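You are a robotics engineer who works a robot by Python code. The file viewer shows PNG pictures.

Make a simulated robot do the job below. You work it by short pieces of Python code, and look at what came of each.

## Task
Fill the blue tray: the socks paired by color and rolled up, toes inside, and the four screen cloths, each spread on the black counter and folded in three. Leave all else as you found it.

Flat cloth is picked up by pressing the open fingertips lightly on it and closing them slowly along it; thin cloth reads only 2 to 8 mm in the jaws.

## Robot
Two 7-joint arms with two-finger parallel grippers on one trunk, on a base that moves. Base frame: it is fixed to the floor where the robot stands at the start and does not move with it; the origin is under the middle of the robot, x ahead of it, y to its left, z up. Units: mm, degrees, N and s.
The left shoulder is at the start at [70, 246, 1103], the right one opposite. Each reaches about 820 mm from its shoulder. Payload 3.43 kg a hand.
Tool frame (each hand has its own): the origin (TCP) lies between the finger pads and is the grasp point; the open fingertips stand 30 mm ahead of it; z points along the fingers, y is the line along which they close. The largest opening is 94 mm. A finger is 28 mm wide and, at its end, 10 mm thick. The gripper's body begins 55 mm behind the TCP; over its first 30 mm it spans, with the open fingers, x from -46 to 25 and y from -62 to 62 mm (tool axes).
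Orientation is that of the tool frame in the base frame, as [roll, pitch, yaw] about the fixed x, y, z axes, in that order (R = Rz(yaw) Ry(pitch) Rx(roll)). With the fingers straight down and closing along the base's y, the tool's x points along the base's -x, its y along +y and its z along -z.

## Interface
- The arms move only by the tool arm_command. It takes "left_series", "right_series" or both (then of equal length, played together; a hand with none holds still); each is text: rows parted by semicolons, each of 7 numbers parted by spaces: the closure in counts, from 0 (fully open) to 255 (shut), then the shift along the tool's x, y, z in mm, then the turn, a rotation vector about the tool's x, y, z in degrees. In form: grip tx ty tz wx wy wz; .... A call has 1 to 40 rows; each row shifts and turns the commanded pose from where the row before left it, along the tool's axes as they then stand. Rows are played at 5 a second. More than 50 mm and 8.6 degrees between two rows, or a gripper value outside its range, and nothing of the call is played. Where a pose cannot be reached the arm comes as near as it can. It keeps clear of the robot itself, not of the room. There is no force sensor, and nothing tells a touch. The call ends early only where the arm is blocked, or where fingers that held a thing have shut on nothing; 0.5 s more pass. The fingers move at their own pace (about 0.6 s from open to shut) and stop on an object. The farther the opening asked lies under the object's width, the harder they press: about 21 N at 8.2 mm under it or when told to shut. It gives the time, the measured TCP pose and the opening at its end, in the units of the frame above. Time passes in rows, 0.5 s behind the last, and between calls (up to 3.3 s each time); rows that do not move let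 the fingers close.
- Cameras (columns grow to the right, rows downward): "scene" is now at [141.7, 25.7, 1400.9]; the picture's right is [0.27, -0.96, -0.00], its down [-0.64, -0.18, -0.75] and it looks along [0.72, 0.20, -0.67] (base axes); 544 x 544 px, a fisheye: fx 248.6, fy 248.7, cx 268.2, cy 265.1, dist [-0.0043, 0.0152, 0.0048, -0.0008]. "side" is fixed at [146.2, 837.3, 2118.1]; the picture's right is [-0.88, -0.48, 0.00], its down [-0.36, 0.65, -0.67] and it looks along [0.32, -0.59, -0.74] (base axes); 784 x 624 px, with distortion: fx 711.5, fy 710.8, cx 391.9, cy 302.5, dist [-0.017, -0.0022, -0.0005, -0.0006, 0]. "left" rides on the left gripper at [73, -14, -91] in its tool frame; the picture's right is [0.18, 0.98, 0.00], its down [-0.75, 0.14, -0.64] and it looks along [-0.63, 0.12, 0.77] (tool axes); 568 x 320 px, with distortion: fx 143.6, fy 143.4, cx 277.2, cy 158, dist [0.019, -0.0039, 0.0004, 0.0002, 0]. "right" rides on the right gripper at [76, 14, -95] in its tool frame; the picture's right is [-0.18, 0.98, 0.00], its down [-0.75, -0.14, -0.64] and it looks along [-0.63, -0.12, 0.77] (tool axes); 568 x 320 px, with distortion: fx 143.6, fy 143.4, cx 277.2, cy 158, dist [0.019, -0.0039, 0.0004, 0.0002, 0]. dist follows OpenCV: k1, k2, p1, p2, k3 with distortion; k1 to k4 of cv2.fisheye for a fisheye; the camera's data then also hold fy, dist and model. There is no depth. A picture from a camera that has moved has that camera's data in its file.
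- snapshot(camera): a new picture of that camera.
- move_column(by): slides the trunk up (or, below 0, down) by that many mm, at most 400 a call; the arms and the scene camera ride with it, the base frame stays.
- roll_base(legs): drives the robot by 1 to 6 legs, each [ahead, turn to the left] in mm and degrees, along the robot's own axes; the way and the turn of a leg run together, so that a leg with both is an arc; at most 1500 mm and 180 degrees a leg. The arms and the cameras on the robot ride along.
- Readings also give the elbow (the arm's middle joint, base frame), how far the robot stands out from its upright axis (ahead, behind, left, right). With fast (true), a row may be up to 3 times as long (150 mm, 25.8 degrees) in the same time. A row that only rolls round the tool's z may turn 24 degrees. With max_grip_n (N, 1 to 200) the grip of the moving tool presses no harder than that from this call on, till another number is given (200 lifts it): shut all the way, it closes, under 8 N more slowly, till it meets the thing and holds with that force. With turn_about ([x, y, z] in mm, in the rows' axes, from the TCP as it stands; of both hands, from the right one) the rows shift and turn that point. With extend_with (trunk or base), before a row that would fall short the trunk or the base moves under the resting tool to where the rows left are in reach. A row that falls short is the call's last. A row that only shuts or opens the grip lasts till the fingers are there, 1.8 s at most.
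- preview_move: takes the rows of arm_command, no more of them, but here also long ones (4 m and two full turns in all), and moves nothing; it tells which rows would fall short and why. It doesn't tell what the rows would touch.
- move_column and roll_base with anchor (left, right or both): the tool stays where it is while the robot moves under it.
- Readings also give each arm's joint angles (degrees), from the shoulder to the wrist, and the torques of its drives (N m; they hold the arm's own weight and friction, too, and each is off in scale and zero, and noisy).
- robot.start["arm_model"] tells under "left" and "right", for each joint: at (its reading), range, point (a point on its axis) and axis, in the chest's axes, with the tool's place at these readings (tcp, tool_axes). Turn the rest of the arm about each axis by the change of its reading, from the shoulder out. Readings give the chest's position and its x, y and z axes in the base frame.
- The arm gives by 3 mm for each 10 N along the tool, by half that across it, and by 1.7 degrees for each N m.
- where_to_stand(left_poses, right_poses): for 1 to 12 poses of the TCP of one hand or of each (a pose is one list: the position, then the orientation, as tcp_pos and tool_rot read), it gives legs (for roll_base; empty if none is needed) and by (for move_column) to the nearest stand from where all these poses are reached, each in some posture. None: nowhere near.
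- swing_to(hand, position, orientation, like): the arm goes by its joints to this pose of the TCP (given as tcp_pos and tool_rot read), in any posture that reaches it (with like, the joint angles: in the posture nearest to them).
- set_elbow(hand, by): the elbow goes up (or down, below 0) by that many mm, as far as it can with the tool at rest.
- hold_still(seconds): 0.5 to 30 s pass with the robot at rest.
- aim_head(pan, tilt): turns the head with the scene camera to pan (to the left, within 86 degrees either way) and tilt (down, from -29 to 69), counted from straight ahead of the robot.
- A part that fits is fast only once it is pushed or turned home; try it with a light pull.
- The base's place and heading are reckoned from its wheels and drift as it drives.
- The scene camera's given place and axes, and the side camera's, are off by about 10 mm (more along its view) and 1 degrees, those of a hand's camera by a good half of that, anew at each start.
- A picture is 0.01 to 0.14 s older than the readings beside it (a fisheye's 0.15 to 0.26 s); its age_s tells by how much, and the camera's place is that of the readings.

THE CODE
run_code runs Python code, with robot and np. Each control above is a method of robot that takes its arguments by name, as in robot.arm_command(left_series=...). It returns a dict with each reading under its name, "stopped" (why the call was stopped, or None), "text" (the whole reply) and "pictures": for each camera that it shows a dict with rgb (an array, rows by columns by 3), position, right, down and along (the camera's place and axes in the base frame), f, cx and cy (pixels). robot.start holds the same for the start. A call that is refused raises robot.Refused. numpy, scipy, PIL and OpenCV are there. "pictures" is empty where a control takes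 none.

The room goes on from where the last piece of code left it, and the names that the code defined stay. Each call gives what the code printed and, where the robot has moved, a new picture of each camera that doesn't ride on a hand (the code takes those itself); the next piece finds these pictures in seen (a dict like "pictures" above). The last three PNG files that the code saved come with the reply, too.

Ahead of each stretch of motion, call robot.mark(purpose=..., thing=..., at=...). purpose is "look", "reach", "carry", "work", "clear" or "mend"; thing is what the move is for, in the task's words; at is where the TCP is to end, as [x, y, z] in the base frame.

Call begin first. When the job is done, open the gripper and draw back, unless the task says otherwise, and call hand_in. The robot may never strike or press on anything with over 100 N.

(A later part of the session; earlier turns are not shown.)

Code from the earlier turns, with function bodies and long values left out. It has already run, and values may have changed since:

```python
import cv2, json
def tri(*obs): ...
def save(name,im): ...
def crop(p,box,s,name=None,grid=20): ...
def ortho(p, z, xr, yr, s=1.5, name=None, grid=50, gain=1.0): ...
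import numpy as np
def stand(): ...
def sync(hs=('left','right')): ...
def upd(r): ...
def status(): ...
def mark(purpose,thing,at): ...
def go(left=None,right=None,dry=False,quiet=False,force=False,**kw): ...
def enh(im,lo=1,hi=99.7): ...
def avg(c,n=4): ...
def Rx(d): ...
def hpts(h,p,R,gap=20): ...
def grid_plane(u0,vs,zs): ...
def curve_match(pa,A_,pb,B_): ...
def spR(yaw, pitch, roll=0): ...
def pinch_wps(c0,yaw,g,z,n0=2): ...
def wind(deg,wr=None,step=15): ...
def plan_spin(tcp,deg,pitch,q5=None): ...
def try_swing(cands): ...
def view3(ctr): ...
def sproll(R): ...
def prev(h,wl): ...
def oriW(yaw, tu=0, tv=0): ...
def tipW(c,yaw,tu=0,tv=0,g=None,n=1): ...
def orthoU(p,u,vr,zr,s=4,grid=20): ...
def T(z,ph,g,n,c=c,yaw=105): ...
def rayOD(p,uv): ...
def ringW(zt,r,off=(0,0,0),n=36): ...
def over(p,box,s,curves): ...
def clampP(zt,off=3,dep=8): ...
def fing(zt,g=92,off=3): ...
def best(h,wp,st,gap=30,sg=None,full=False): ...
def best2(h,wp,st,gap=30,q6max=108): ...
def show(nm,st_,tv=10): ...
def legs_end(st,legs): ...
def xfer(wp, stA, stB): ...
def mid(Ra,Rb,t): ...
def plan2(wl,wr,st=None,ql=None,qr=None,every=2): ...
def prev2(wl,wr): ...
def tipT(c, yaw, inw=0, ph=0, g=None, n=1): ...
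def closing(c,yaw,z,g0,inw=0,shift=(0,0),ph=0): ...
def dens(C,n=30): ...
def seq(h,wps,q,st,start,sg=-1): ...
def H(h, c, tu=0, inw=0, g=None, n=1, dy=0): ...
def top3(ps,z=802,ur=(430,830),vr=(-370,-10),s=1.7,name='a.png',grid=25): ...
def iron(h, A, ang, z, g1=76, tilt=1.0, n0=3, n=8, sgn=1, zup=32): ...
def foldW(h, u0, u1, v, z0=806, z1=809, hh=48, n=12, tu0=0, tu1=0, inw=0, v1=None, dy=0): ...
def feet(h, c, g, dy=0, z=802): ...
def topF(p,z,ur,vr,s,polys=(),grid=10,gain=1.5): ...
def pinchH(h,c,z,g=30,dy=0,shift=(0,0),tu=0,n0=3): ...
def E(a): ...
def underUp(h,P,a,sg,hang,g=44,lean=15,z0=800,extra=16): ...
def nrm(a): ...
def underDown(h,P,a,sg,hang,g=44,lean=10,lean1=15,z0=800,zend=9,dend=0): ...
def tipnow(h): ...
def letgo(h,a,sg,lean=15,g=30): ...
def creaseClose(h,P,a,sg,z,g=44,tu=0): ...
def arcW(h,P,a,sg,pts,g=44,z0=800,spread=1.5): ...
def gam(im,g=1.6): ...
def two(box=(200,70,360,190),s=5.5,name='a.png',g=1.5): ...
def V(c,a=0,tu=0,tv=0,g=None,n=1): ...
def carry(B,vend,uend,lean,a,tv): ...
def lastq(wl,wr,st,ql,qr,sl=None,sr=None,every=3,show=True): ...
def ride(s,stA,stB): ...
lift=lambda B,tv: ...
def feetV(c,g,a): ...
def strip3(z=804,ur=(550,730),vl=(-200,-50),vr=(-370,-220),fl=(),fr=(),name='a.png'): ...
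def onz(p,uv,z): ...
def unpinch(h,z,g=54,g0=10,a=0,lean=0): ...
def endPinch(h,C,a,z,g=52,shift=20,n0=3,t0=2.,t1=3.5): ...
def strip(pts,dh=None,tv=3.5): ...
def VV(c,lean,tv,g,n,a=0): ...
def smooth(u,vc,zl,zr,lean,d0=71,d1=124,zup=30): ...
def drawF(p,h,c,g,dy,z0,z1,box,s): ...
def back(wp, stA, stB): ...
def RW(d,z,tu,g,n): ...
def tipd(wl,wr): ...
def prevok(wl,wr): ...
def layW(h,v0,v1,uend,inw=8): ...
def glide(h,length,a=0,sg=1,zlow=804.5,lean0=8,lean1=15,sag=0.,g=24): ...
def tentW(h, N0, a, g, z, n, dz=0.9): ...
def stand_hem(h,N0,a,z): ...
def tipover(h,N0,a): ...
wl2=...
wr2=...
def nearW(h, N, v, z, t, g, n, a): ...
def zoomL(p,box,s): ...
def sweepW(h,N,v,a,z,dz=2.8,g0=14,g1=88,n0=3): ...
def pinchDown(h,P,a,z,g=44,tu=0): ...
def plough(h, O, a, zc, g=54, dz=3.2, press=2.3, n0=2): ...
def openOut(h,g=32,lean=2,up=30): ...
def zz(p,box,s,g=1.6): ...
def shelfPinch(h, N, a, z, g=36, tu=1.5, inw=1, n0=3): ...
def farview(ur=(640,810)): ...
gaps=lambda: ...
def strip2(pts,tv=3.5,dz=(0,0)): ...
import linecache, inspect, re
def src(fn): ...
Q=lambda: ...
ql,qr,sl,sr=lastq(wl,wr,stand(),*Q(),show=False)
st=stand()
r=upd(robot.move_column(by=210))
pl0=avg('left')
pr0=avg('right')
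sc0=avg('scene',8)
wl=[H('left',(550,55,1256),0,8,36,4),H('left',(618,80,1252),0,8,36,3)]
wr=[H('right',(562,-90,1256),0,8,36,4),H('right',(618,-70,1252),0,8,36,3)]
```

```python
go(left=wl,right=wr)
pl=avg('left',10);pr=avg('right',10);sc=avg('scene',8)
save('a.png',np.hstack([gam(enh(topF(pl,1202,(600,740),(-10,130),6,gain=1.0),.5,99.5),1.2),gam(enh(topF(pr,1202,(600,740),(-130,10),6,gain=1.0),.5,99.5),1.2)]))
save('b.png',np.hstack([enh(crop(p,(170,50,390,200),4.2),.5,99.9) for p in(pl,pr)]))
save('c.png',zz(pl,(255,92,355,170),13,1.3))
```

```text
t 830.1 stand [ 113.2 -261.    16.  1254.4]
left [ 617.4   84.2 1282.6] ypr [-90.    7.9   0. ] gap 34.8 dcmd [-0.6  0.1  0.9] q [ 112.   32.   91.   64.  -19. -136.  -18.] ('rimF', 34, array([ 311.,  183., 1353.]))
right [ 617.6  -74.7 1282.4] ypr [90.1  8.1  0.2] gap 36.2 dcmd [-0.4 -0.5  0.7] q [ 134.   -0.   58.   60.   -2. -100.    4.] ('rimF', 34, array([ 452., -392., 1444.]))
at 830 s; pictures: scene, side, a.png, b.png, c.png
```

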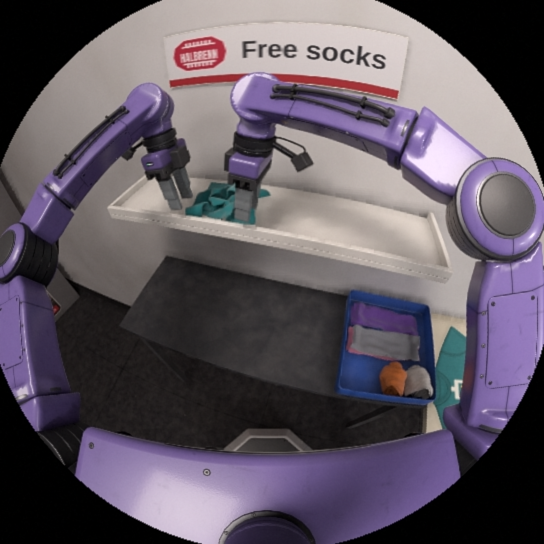

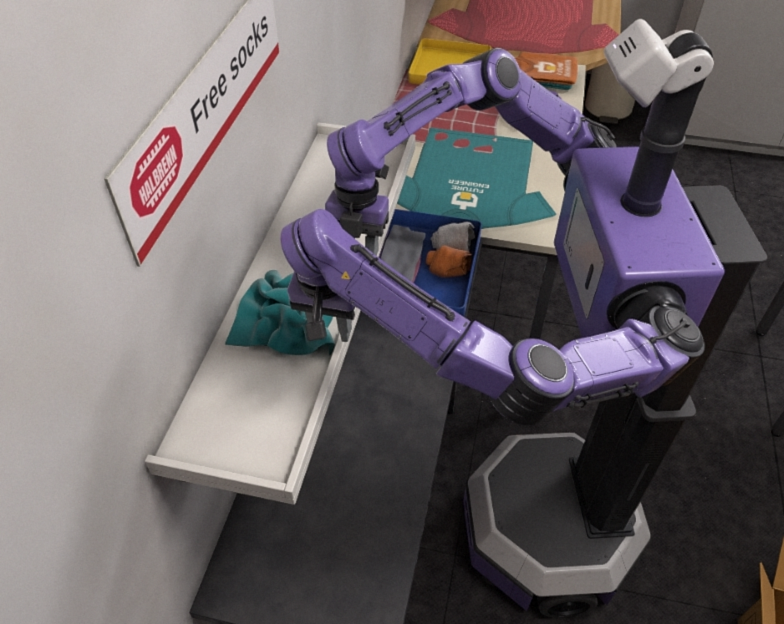

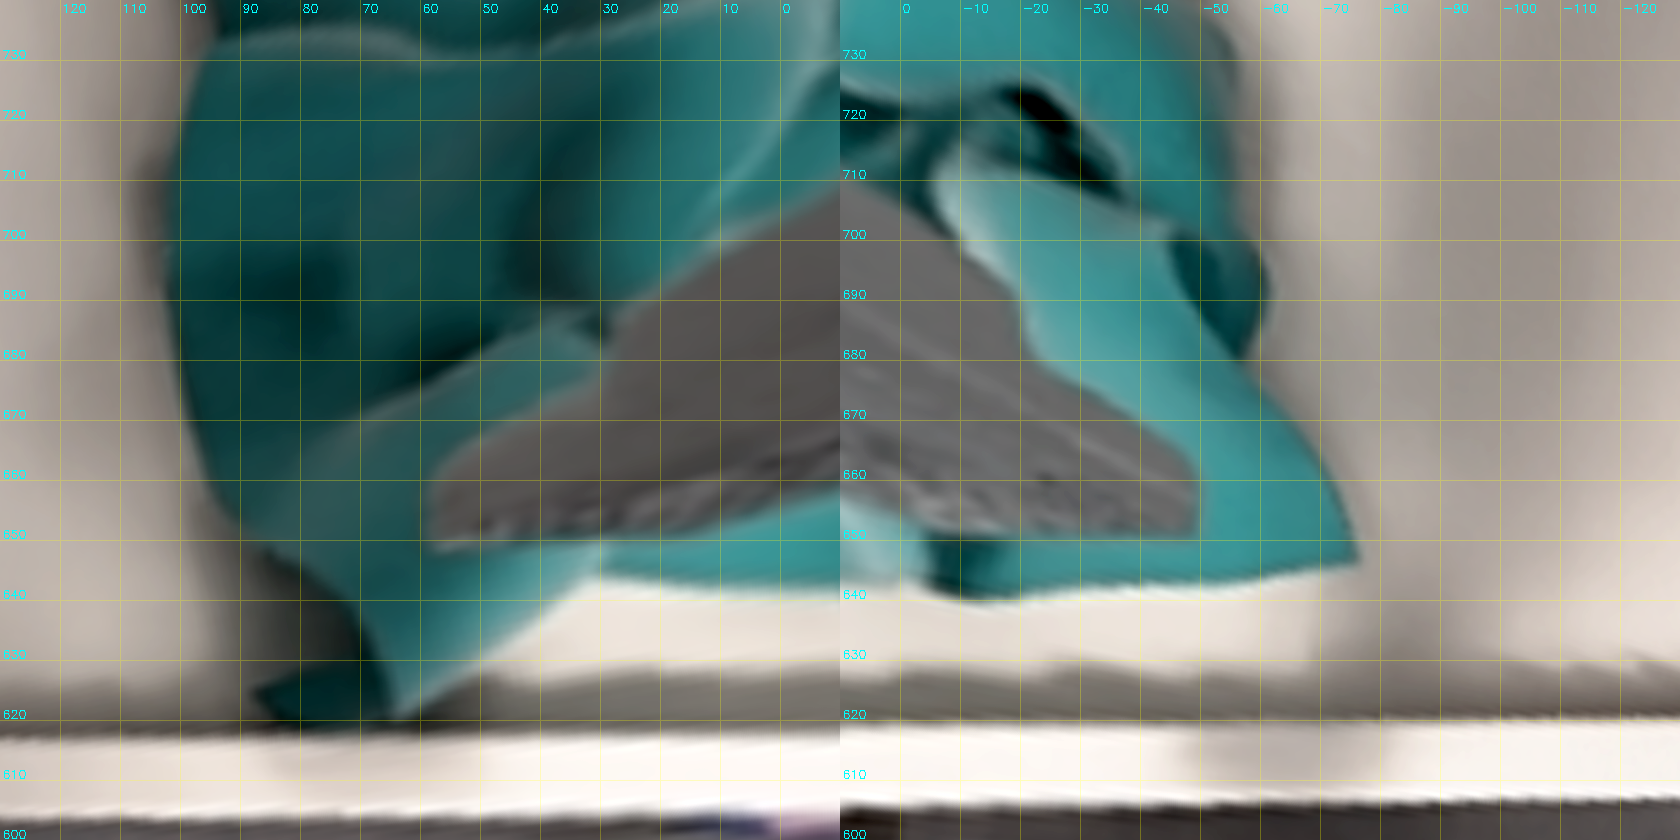

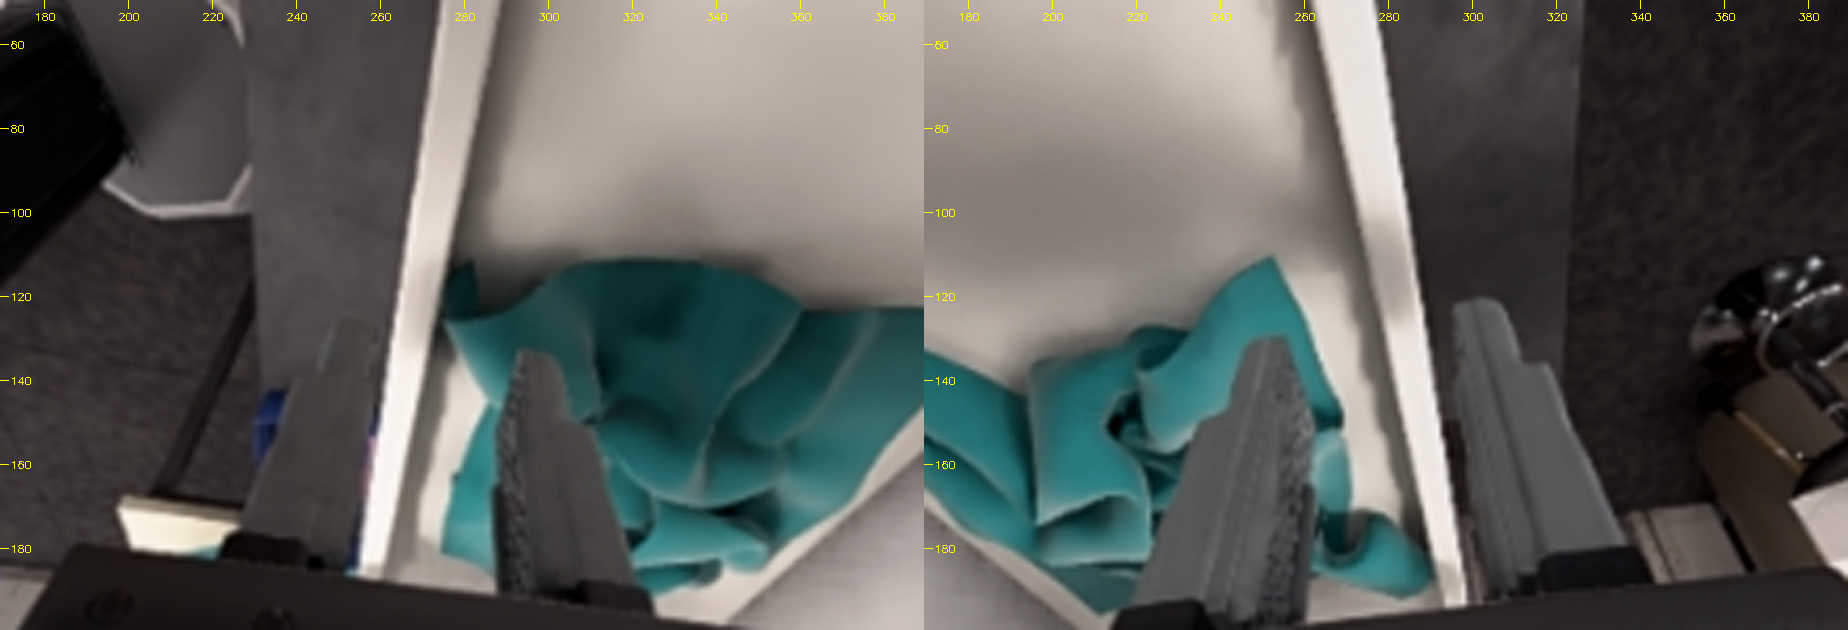

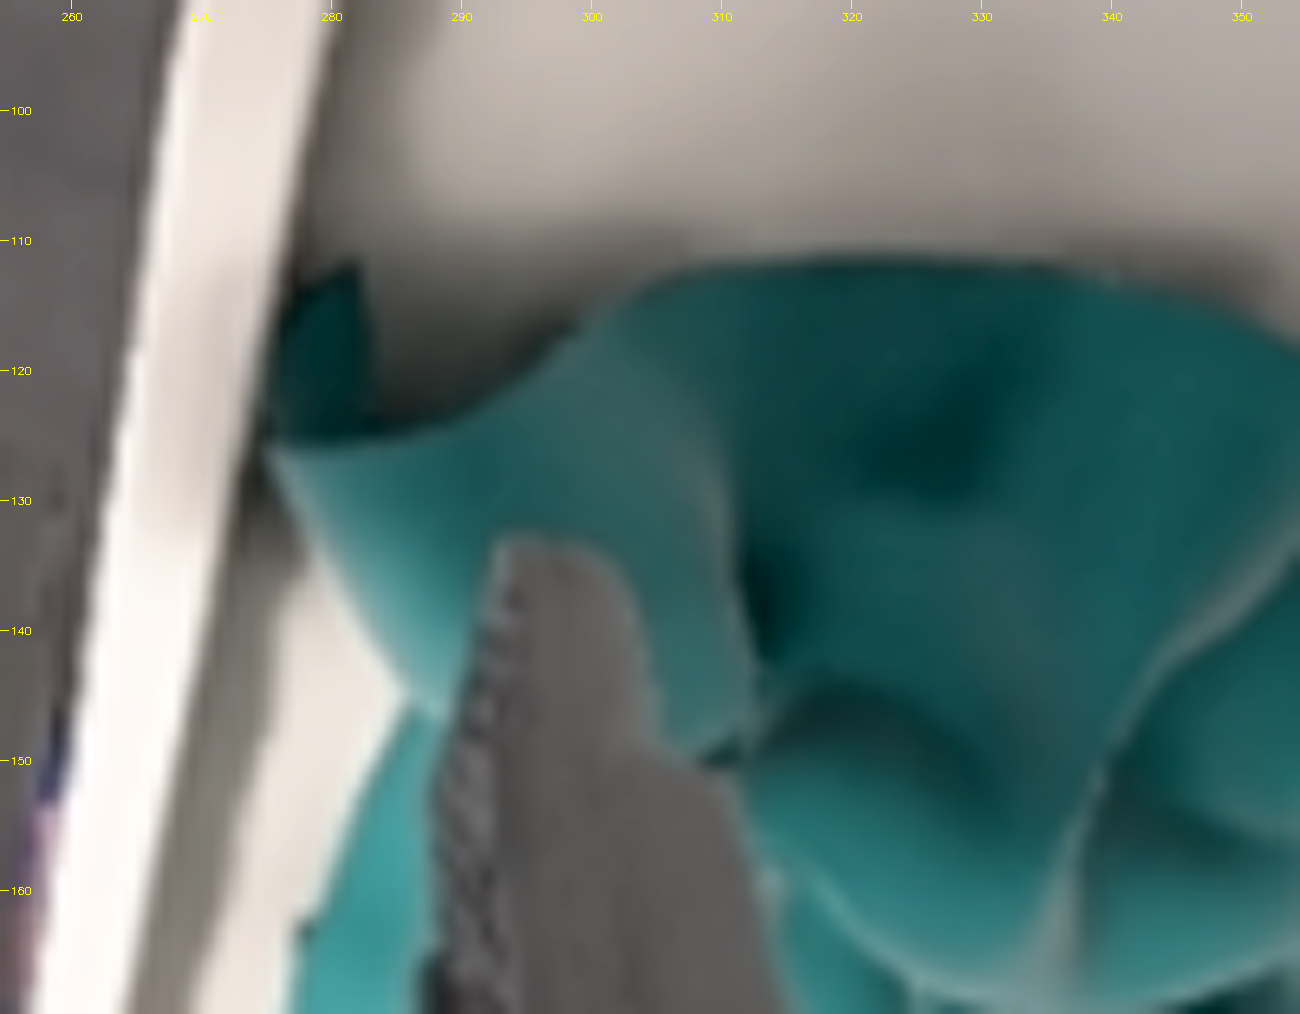

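```python
save('a.png',zz(pr,(190,100,280,175),14,1.1))
save('b.png',np.hstack([zz(pr0,(120,160,220,215),9,1.1),cv2.resize(zz(pl0,(400,60,520,133),7.5,1.1),(900,495))]))
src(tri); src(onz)
def hts(p,px,zs=(1202,1210,1218,1226)): return [onz(p,px,z).round(1)[:2].tolist() for z in zs]
for px in [(252,110.5),(222,138),(220,130),(233,128)]: print(px,hts(pr,px))
for px in [(282,111.5),(275,126),(290,124),(305,113),(286,145),(312,148)]: print(px,hts(pl,px))
```

```text
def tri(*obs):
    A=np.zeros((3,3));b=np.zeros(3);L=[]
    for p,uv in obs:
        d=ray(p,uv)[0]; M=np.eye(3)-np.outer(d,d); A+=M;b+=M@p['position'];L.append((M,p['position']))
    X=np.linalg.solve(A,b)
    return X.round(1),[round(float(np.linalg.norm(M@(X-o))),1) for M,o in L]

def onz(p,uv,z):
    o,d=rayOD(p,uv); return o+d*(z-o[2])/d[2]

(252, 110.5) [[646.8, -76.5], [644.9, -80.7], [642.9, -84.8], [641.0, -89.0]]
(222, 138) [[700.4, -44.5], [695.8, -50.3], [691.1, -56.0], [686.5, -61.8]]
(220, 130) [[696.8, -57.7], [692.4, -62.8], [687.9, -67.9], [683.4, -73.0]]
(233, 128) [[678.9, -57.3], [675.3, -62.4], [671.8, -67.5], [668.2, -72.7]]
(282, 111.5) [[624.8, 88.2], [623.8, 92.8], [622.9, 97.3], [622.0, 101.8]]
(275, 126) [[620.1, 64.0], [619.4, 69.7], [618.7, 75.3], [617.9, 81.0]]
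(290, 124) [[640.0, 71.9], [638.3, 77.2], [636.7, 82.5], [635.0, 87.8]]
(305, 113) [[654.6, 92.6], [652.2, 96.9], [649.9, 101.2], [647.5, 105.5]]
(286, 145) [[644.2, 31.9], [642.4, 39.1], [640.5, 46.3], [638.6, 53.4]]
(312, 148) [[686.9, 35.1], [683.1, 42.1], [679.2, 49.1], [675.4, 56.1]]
at 830 s; pictures: a.png, b.png
```

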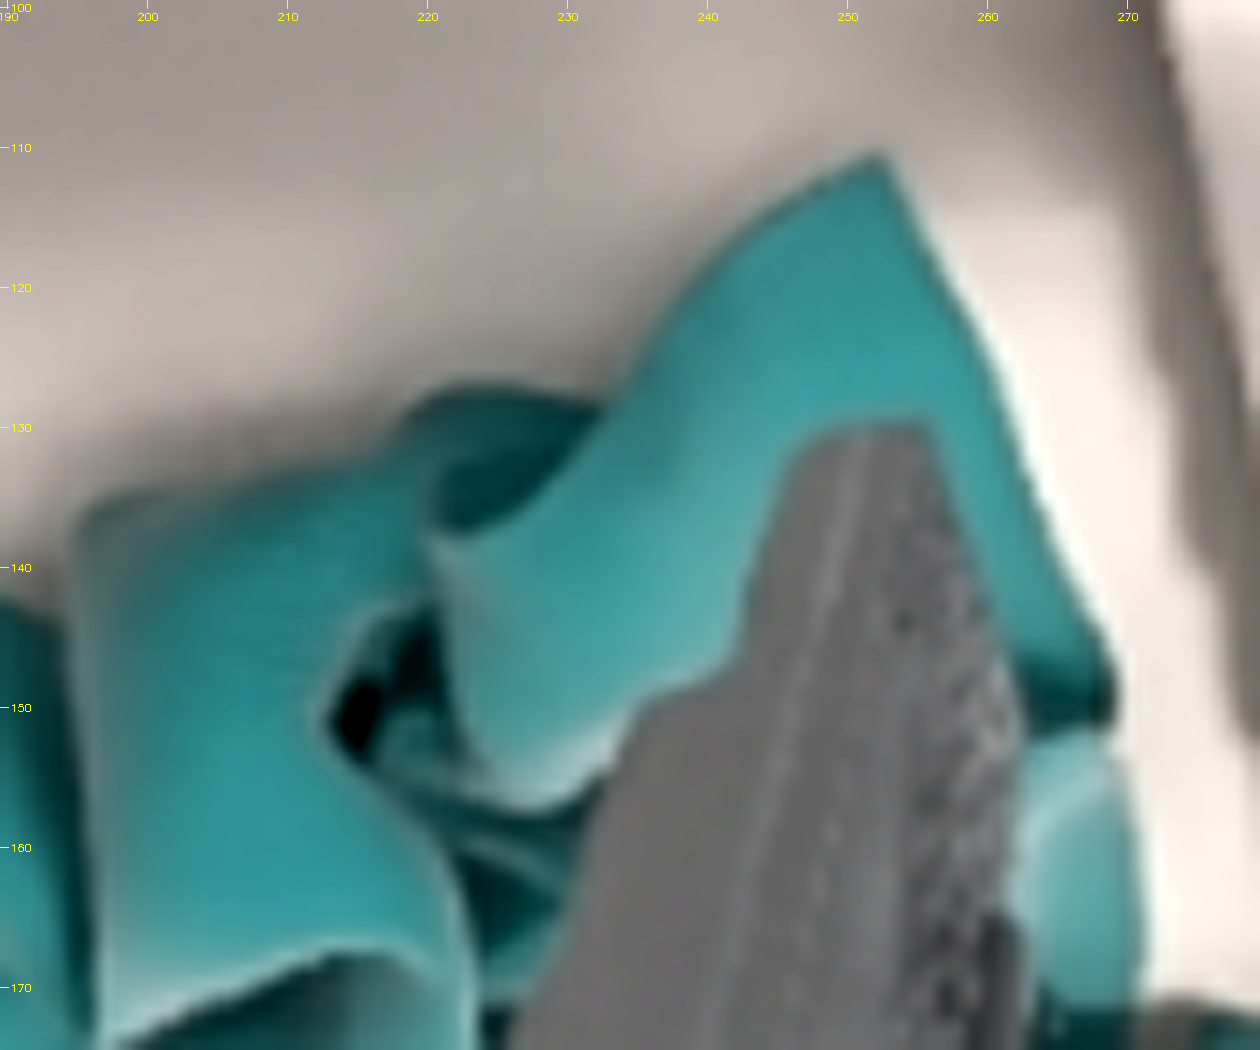

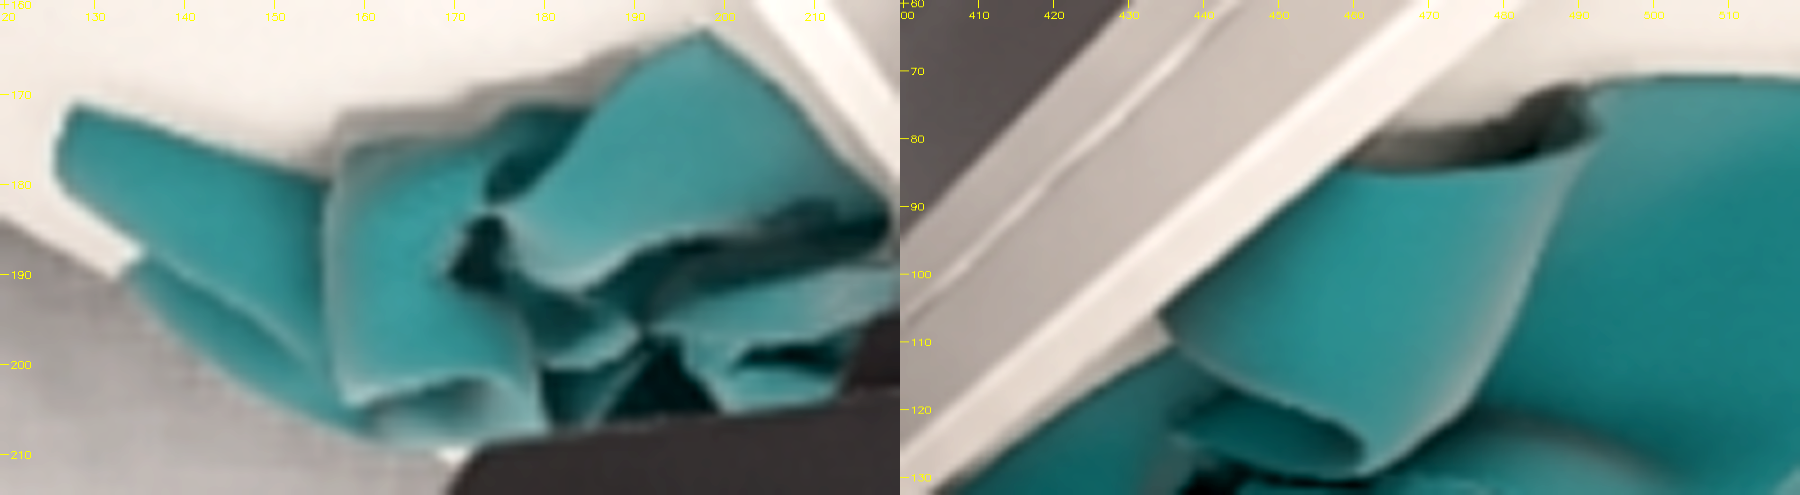

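```python
NR=(650,-57.5); aR=4
wr=shelfPinch('right',NR,aR,1200.7,g=30)
wr[0]=H('right',(*(np.array(NR)+E(aR)*14),1236),1.5,1,30,3,aR)
wr[1]=(4,)+tuple(wr[1][1:])
wl=[H('left',(664,84,1243),1,1,8,3),H('left',(679,82,1216),3,-1,0,3),H('left',(680,82,1200.0),3,-1,0,3),H('left',(714,88,1200.2),5,-1,0,7)]
print([j for j in np.array(robot.start['arm_model']['left']['range']).round().tolist()])
_=lastq(wl,wr,stand(),*Q(),every=2)
ok=prevok(wl,wr)
save('a.png',np.hstack([gam(enh(topF(pl,1202,(600,740),(-10,130),6,feet('left',(680,82),0,0),gain=1.0),.5,99.5),1.2),gam(enh(topF(pr,1202,(600,740),(-130,10),6,feet('right',np.array(NR)+E(aR)*15,30,aR),gain=1.0),.5,99.5),1.2)]))
```

```text
[[-66.0, 170.0], [-23.0, 147.0], [-147.0, 147.0], [2.0, 144.0], [-164.0, 164.0], [-164.0, 164.0], [-172.0, 172.0]]
0 [ 632.   84. 1280.] (array([ 112,   28,   90,   60,  -22, -136,  -20]), ('rimF', 30)) | [ 633.  -68. 1278.] (array([ 131,   -4,   57,   52,   -2, -106,    3]), ('rimF', 29)) 72
2 [ 663.   85. 1273.] (array([ 111,   20,   89,   49,  -27, -135,  -25]), ('rimF', 38)) | [ 663.  -57. 1266.] (array([ 121,  -15,   56,   29,    0, -120,    1]), ('rimF', 24)) 33
4 [ 675.   82. 1255.] (array([ 109,   19,   90,   49,  -34, -132,  -27]), ('shelf', 34)) | [ 664.  -57. 1245.] (array([ 120,  -12,   58,   35,   -5, -115,    1]), ('rimF', 18)) 26
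6 [ 678.   81. 1239.] (array([ 107,   21,   91,   52,  -38, -129,  -28]), ('shelf', 18)) | [ 664.  -57. 1231.] (array([ 120,  -11,   59,   38,   -8, -112,    1]), ('shelf', 10)) 23
8 [ 678.   81. 1230.] (array([ 106,   21,   91,   53,  -39, -128,  -28]), ('shelf', 9)) | [ 664.  -57. 1231.] (array([ 120,  -11,   59,   38,   -9, -112,    1]), ('shelf', 10)) 23
10 [ 685.   83. 1230.] (array([ 106,   20,   91,   50,  -39, -126,  -30]), ('shelf', 9)) | [ 666.  -57. 1231.] (array([ 120,  -11,   59,   38,   -9, -111,    0]), ('shelf', 10)) 25
12 [ 697.   85. 1230.] (array([ 106,   17,   89,   44,  -40, -125,  -34]), ('shelf', 9)) | [ 668.  -57. 1231.] (array([ 120,  -11,   59,   38,   -9, -111,    0]), ('shelf', 10)) 28
14 [ 708.   87. 1230.] (array([ 107,   13,   88,   38,  -40, -123,  -38]), ('shelf', 9)) | [ 673.  -56. 1232.] (array([ 119,  -12,   59,   35,  -10, -112,   -1]), ('shelf', 11)) 31
15 [ 711.   87. 1230.] (array([ 107,   12,   87,   36,  -40, -123,  -39]), ('shelf', 9)) | [ 674.  -56. 1233.] (array([ 118,  -12,   60,   34,  -10, -113,    0]), ('shelf', 12)) 32
every row is in reach
at 830 s; pictures: scene, side, a.png
```

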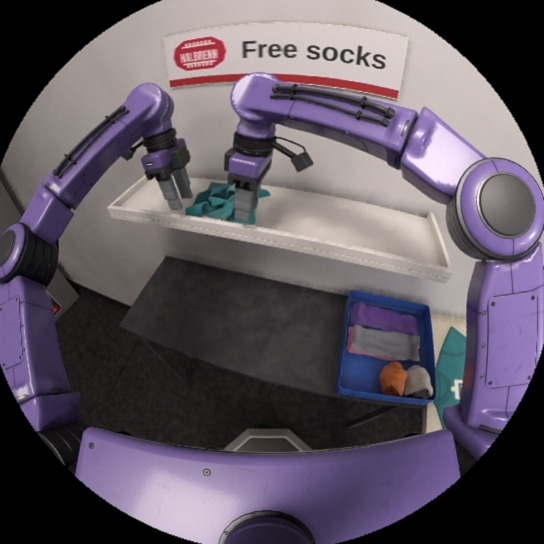

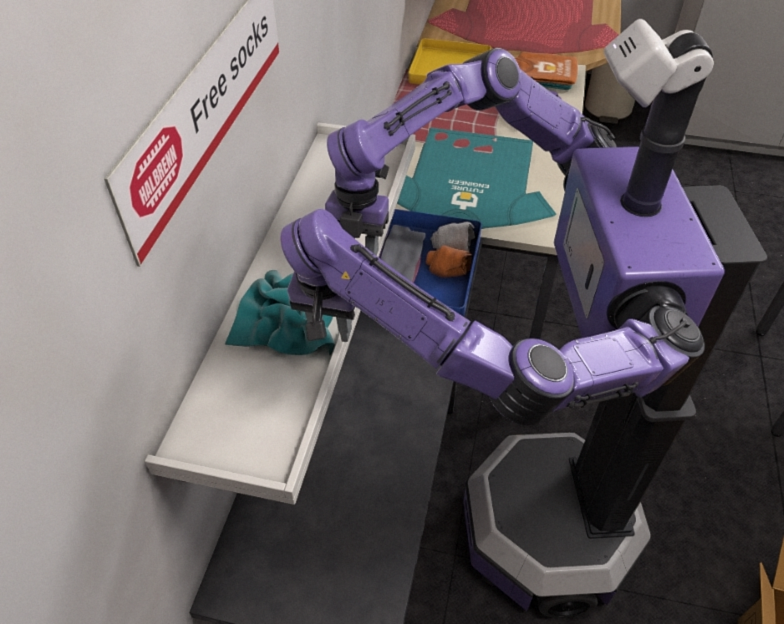

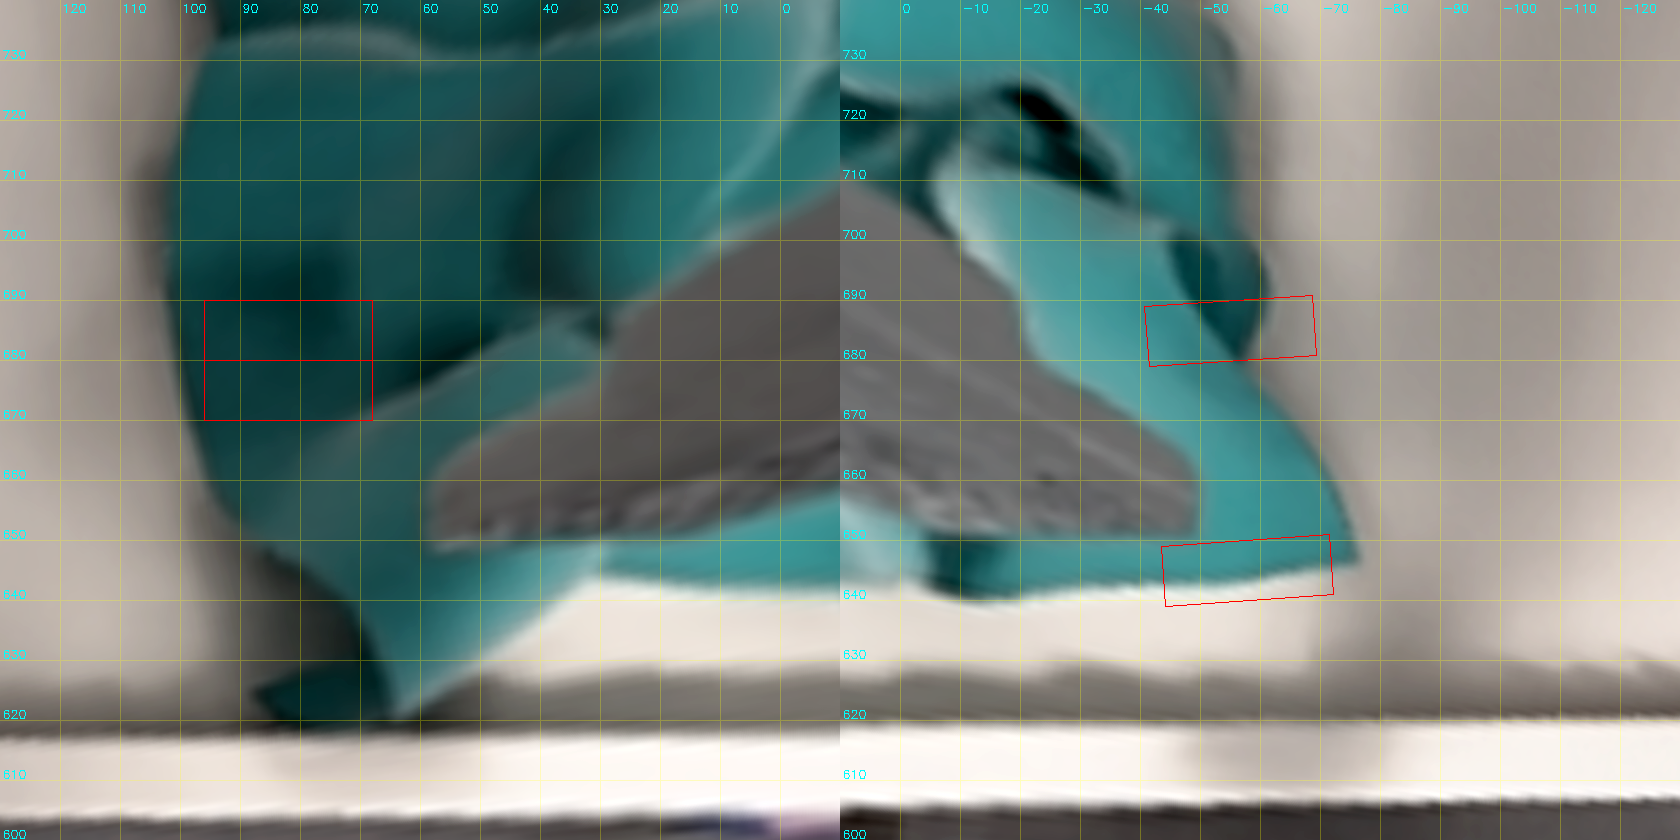

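```python
NR=(650,-55.5); aR=7
wr=shelfPinch('right',NR,aR,1200.9,g=30,tu=2.5)
wr[0]=H('right',(*(np.array(NR)+E(aR)*13),1234),2.5,2,30,4,aR)
wl=[H('left',(667,86,1243),1,1,8,3),H('left',(682,84,1217),3,-1,0,3),H('left',(684,84,1200.0),3,-1,0,3),H('left',(716,90,1200.2),5,-1,0,7)]
_=lastq(wl,wr,stand(),*Q(),every=3)
assert prevok(wl,wr)
go(left=wl,right=wr,force=True)
pl=avg('left',8);pr=avg('right',4);sd=avg('side',4)
save('a.png',gam(enh(ortho(pl,1202,(610,760),(-10,140),s=7,grid=10),.5,99.5),1.3))
save('b.png',np.hstack([zz(pl,(190,80,310,180),7.4,1.3),zz(pr,(215,80,335,180),7.4,1.1)]))
save('c.png',zz(sd,(250,280,350,370),10,1.2))
```

```text
0 [ 633.   85. 1280.] (array([ 111,   28,   92,   59,  -22, -137,  -19]), ('rimF', 30)) | [ 628.  -70. 1279.] (array([ 132,   -3,   57,   55,   -2, -103,    2]), ('rimF', 29)) 75
3 [ 673.   86. 1266.] (array([ 109,   19,   91,   46,  -31, -135,  -27]), ('rimF', 44)) | [ 662.  -55. 1264.] (array([ 123,  -13,   56,   34,   -2, -115,   -3]), ('rimF', 22)) 34
6 [ 681.   83. 1239.] (array([ 106,   20,   93,   50,  -38, -130,  -28]), ('shelf', 19)) | [ 664.  -54. 1231.] (array([ 121,  -11,   57,   39,   -7, -110,   -4]), ('shelf', 10)) 24
9 [ 685.   84. 1230.] (array([ 105,   20,   92,   50,  -40, -128,  -30]), ('shelf', 9)) | [ 664.  -54. 1231.] (array([ 121,  -11,   57,   39,   -8, -109,   -4]), ('shelf', 10)) 24
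12 [ 700.   87. 1230.] (array([ 106,   16,   90,   42,  -41, -125,  -35]), ('shelf', 9)) | [ 668.  -54. 1231.] (array([ 121,  -12,   56,   38,   -8, -109,   -4]), ('shelf', 10)) 29
15 [ 713.   89. 1230.] (array([ 106,   11,   89,   34,  -42, -123,  -40]), ('shelf', 9)) | [ 673.  -53. 1233.] (array([ 119,  -13,   58,   35,   -9, -111,   -4]), ('shelf', 12)) 33
every row is in reach
t 833.8 stand [ 113.4 -260.8   16.  1255.4]
left [ 713.6   89.3 1231.4] ypr [-90.1  -1.1   4.8] gap 0.0 dcmd [ 0.2 -0.2  1.3] q [ 105.   11.   92.   34.  -44. -125.  -39.] ('shelf', 10, array([ 374.,   98., 1332.]))
right [ 673.6  -53.3 1234.2] ypr [96.9  1.1 -3.7] gap 0.0 dcmd [-0.4 -0.2  0.6] q [ 121.  -14.   53.   36.   -5. -109.   -6.] ('shelf', 13, array([ 459., -323., 1383.]))
at 834 s; pictures: scene, side, a.png, b.png, c.png
```

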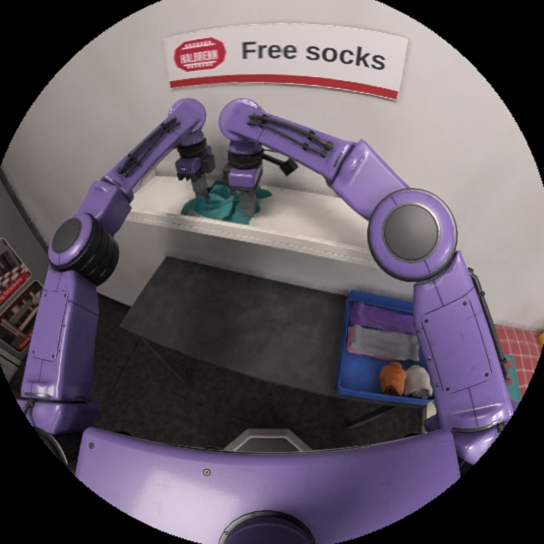

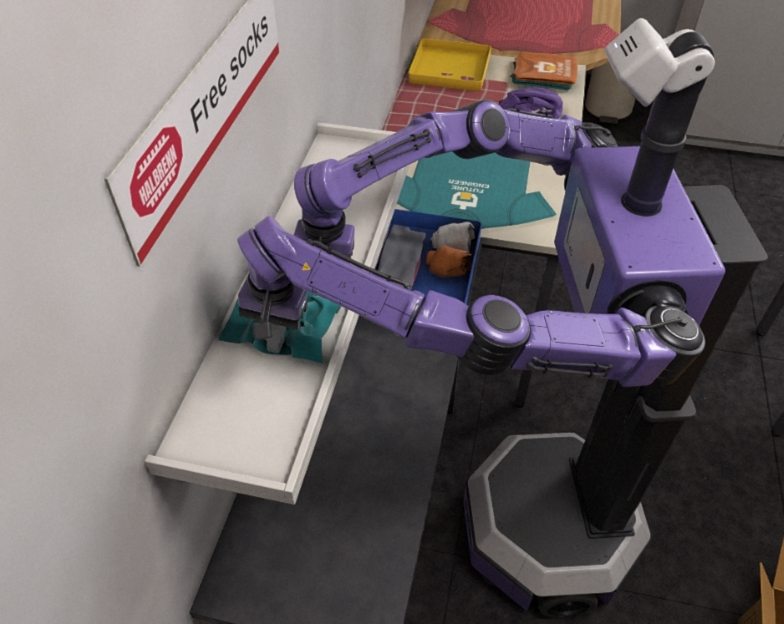

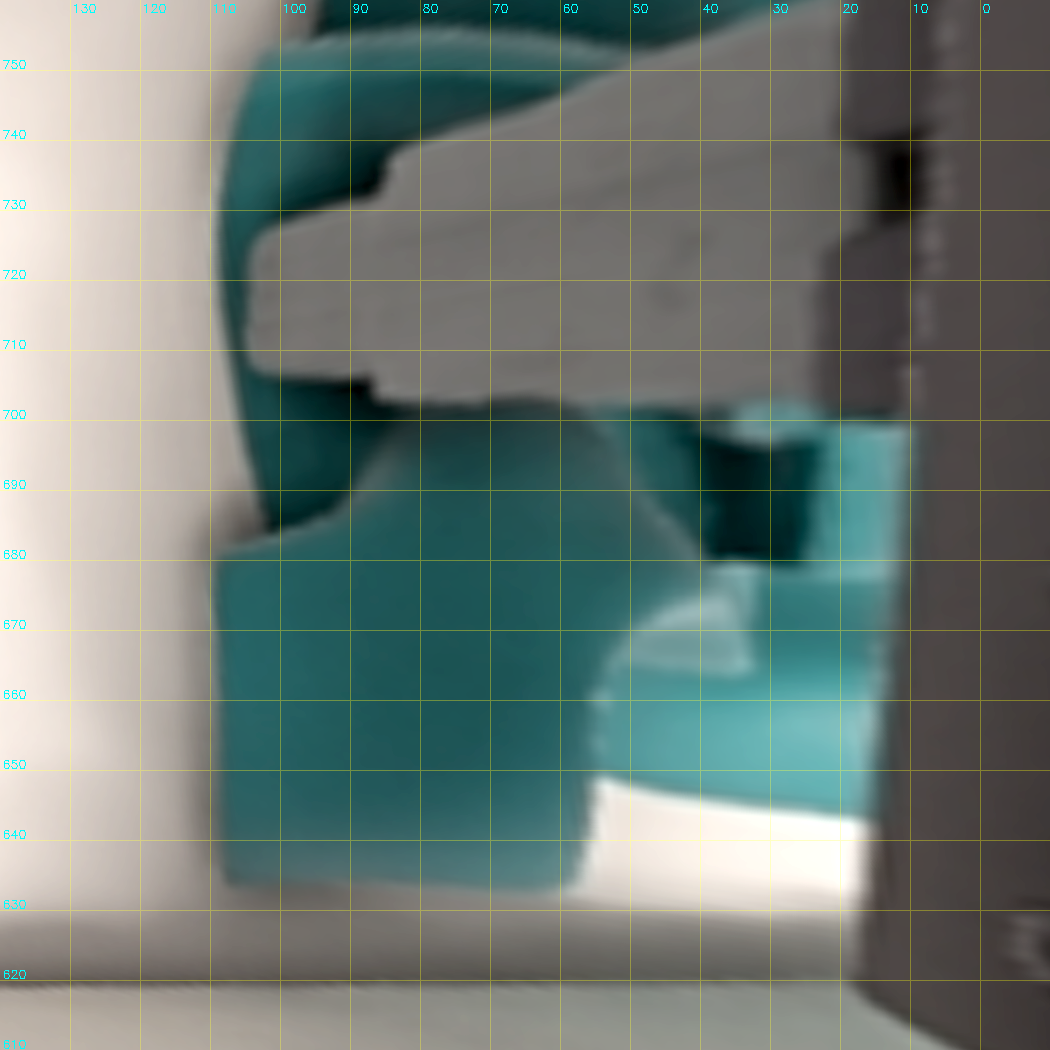

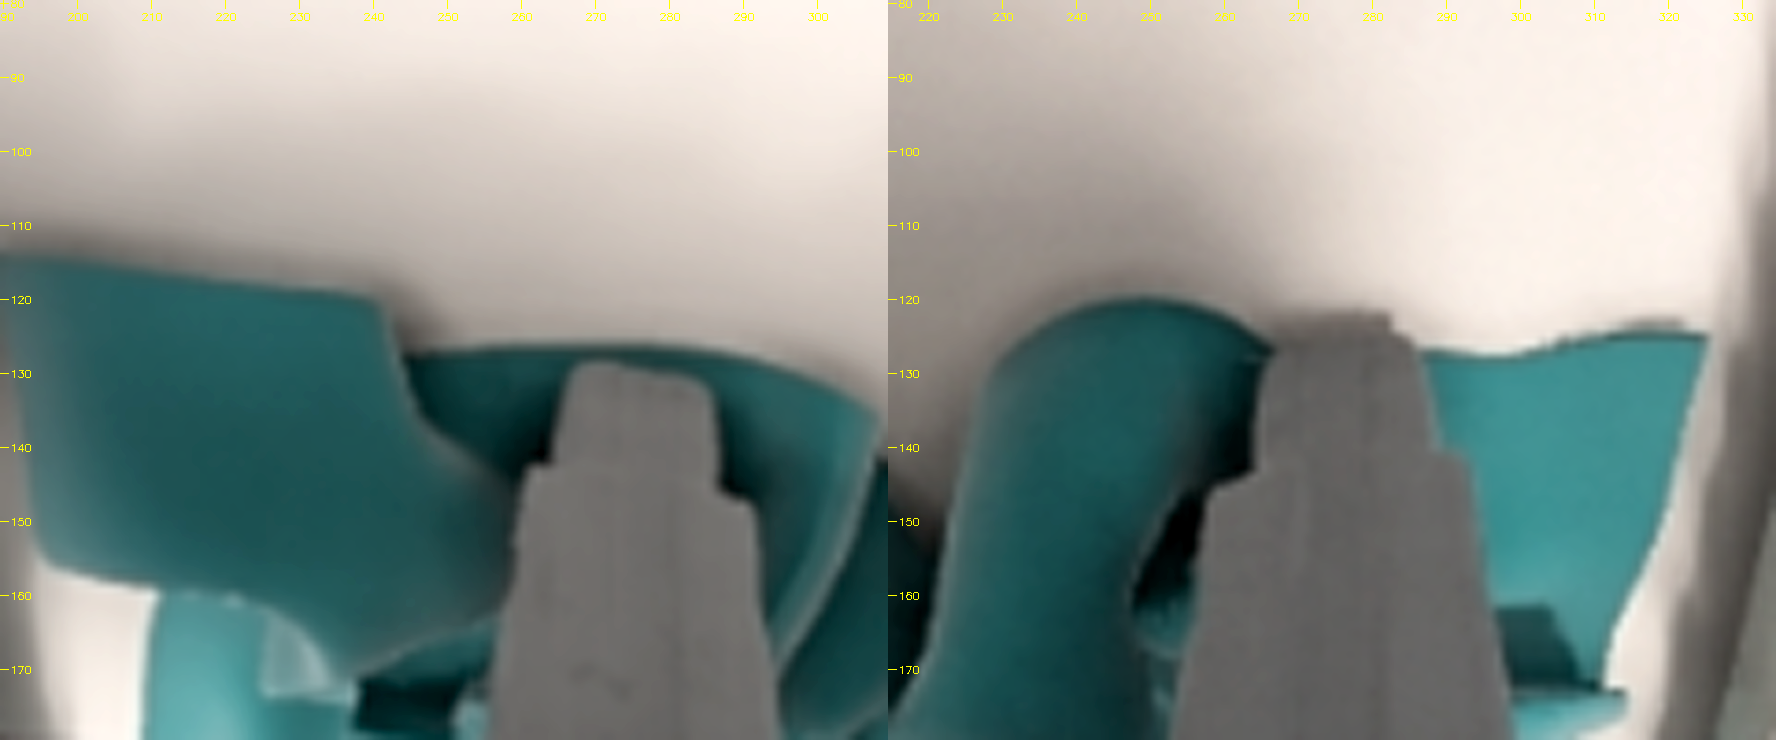

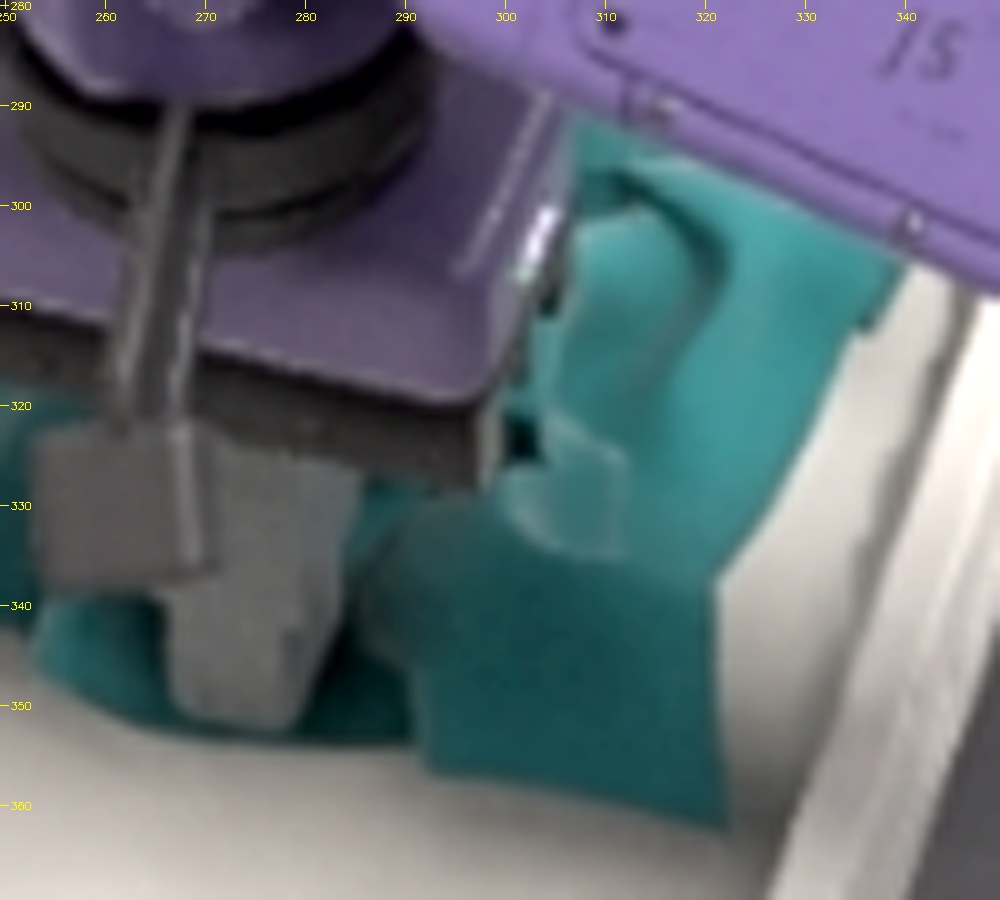

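```python
pr=avg('right',10)
save('a.png',gam(enh(ortho(pr,1202,(610,740),(-110,20),s=7,grid=10),.5,99.5),1.1))
save('b.png',zz(pr,(220,105,340,185),12,1.1))
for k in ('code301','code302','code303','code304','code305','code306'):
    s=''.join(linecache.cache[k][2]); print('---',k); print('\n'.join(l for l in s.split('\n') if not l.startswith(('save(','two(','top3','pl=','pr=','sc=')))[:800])
```

```text
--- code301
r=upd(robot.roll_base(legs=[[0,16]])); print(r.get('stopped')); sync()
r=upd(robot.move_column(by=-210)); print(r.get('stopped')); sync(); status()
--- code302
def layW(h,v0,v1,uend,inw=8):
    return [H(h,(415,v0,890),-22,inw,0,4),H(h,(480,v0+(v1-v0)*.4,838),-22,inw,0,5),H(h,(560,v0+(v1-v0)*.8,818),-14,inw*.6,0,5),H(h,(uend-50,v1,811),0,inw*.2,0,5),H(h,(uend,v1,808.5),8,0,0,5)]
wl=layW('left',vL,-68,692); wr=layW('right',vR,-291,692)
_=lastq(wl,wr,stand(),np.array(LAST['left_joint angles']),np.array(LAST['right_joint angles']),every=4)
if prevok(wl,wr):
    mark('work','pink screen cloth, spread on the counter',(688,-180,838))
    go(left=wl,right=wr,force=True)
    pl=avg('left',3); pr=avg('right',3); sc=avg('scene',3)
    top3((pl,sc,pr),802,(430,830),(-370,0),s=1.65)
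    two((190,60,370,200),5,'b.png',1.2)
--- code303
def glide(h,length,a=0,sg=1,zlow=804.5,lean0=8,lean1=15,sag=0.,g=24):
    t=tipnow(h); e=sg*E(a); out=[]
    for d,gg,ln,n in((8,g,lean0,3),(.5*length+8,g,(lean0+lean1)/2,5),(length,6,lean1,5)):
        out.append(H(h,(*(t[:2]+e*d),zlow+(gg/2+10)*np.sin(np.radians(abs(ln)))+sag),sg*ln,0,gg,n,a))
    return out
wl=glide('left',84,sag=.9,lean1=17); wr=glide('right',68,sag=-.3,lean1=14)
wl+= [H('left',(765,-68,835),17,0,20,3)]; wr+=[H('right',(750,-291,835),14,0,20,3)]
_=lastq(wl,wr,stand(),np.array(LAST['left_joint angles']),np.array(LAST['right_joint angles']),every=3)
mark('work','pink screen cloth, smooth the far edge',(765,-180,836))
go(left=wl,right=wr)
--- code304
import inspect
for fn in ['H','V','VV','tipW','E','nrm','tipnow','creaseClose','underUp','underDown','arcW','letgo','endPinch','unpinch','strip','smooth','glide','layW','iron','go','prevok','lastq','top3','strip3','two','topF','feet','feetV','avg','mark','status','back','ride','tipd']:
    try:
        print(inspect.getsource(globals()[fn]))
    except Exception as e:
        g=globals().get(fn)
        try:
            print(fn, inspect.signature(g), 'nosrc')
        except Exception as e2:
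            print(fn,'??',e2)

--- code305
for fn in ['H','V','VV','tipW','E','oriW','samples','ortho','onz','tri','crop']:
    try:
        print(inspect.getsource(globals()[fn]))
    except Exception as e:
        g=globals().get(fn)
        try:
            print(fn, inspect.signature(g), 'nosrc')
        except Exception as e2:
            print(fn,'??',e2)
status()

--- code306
at 834 s; pictures: a.png, b.png
```

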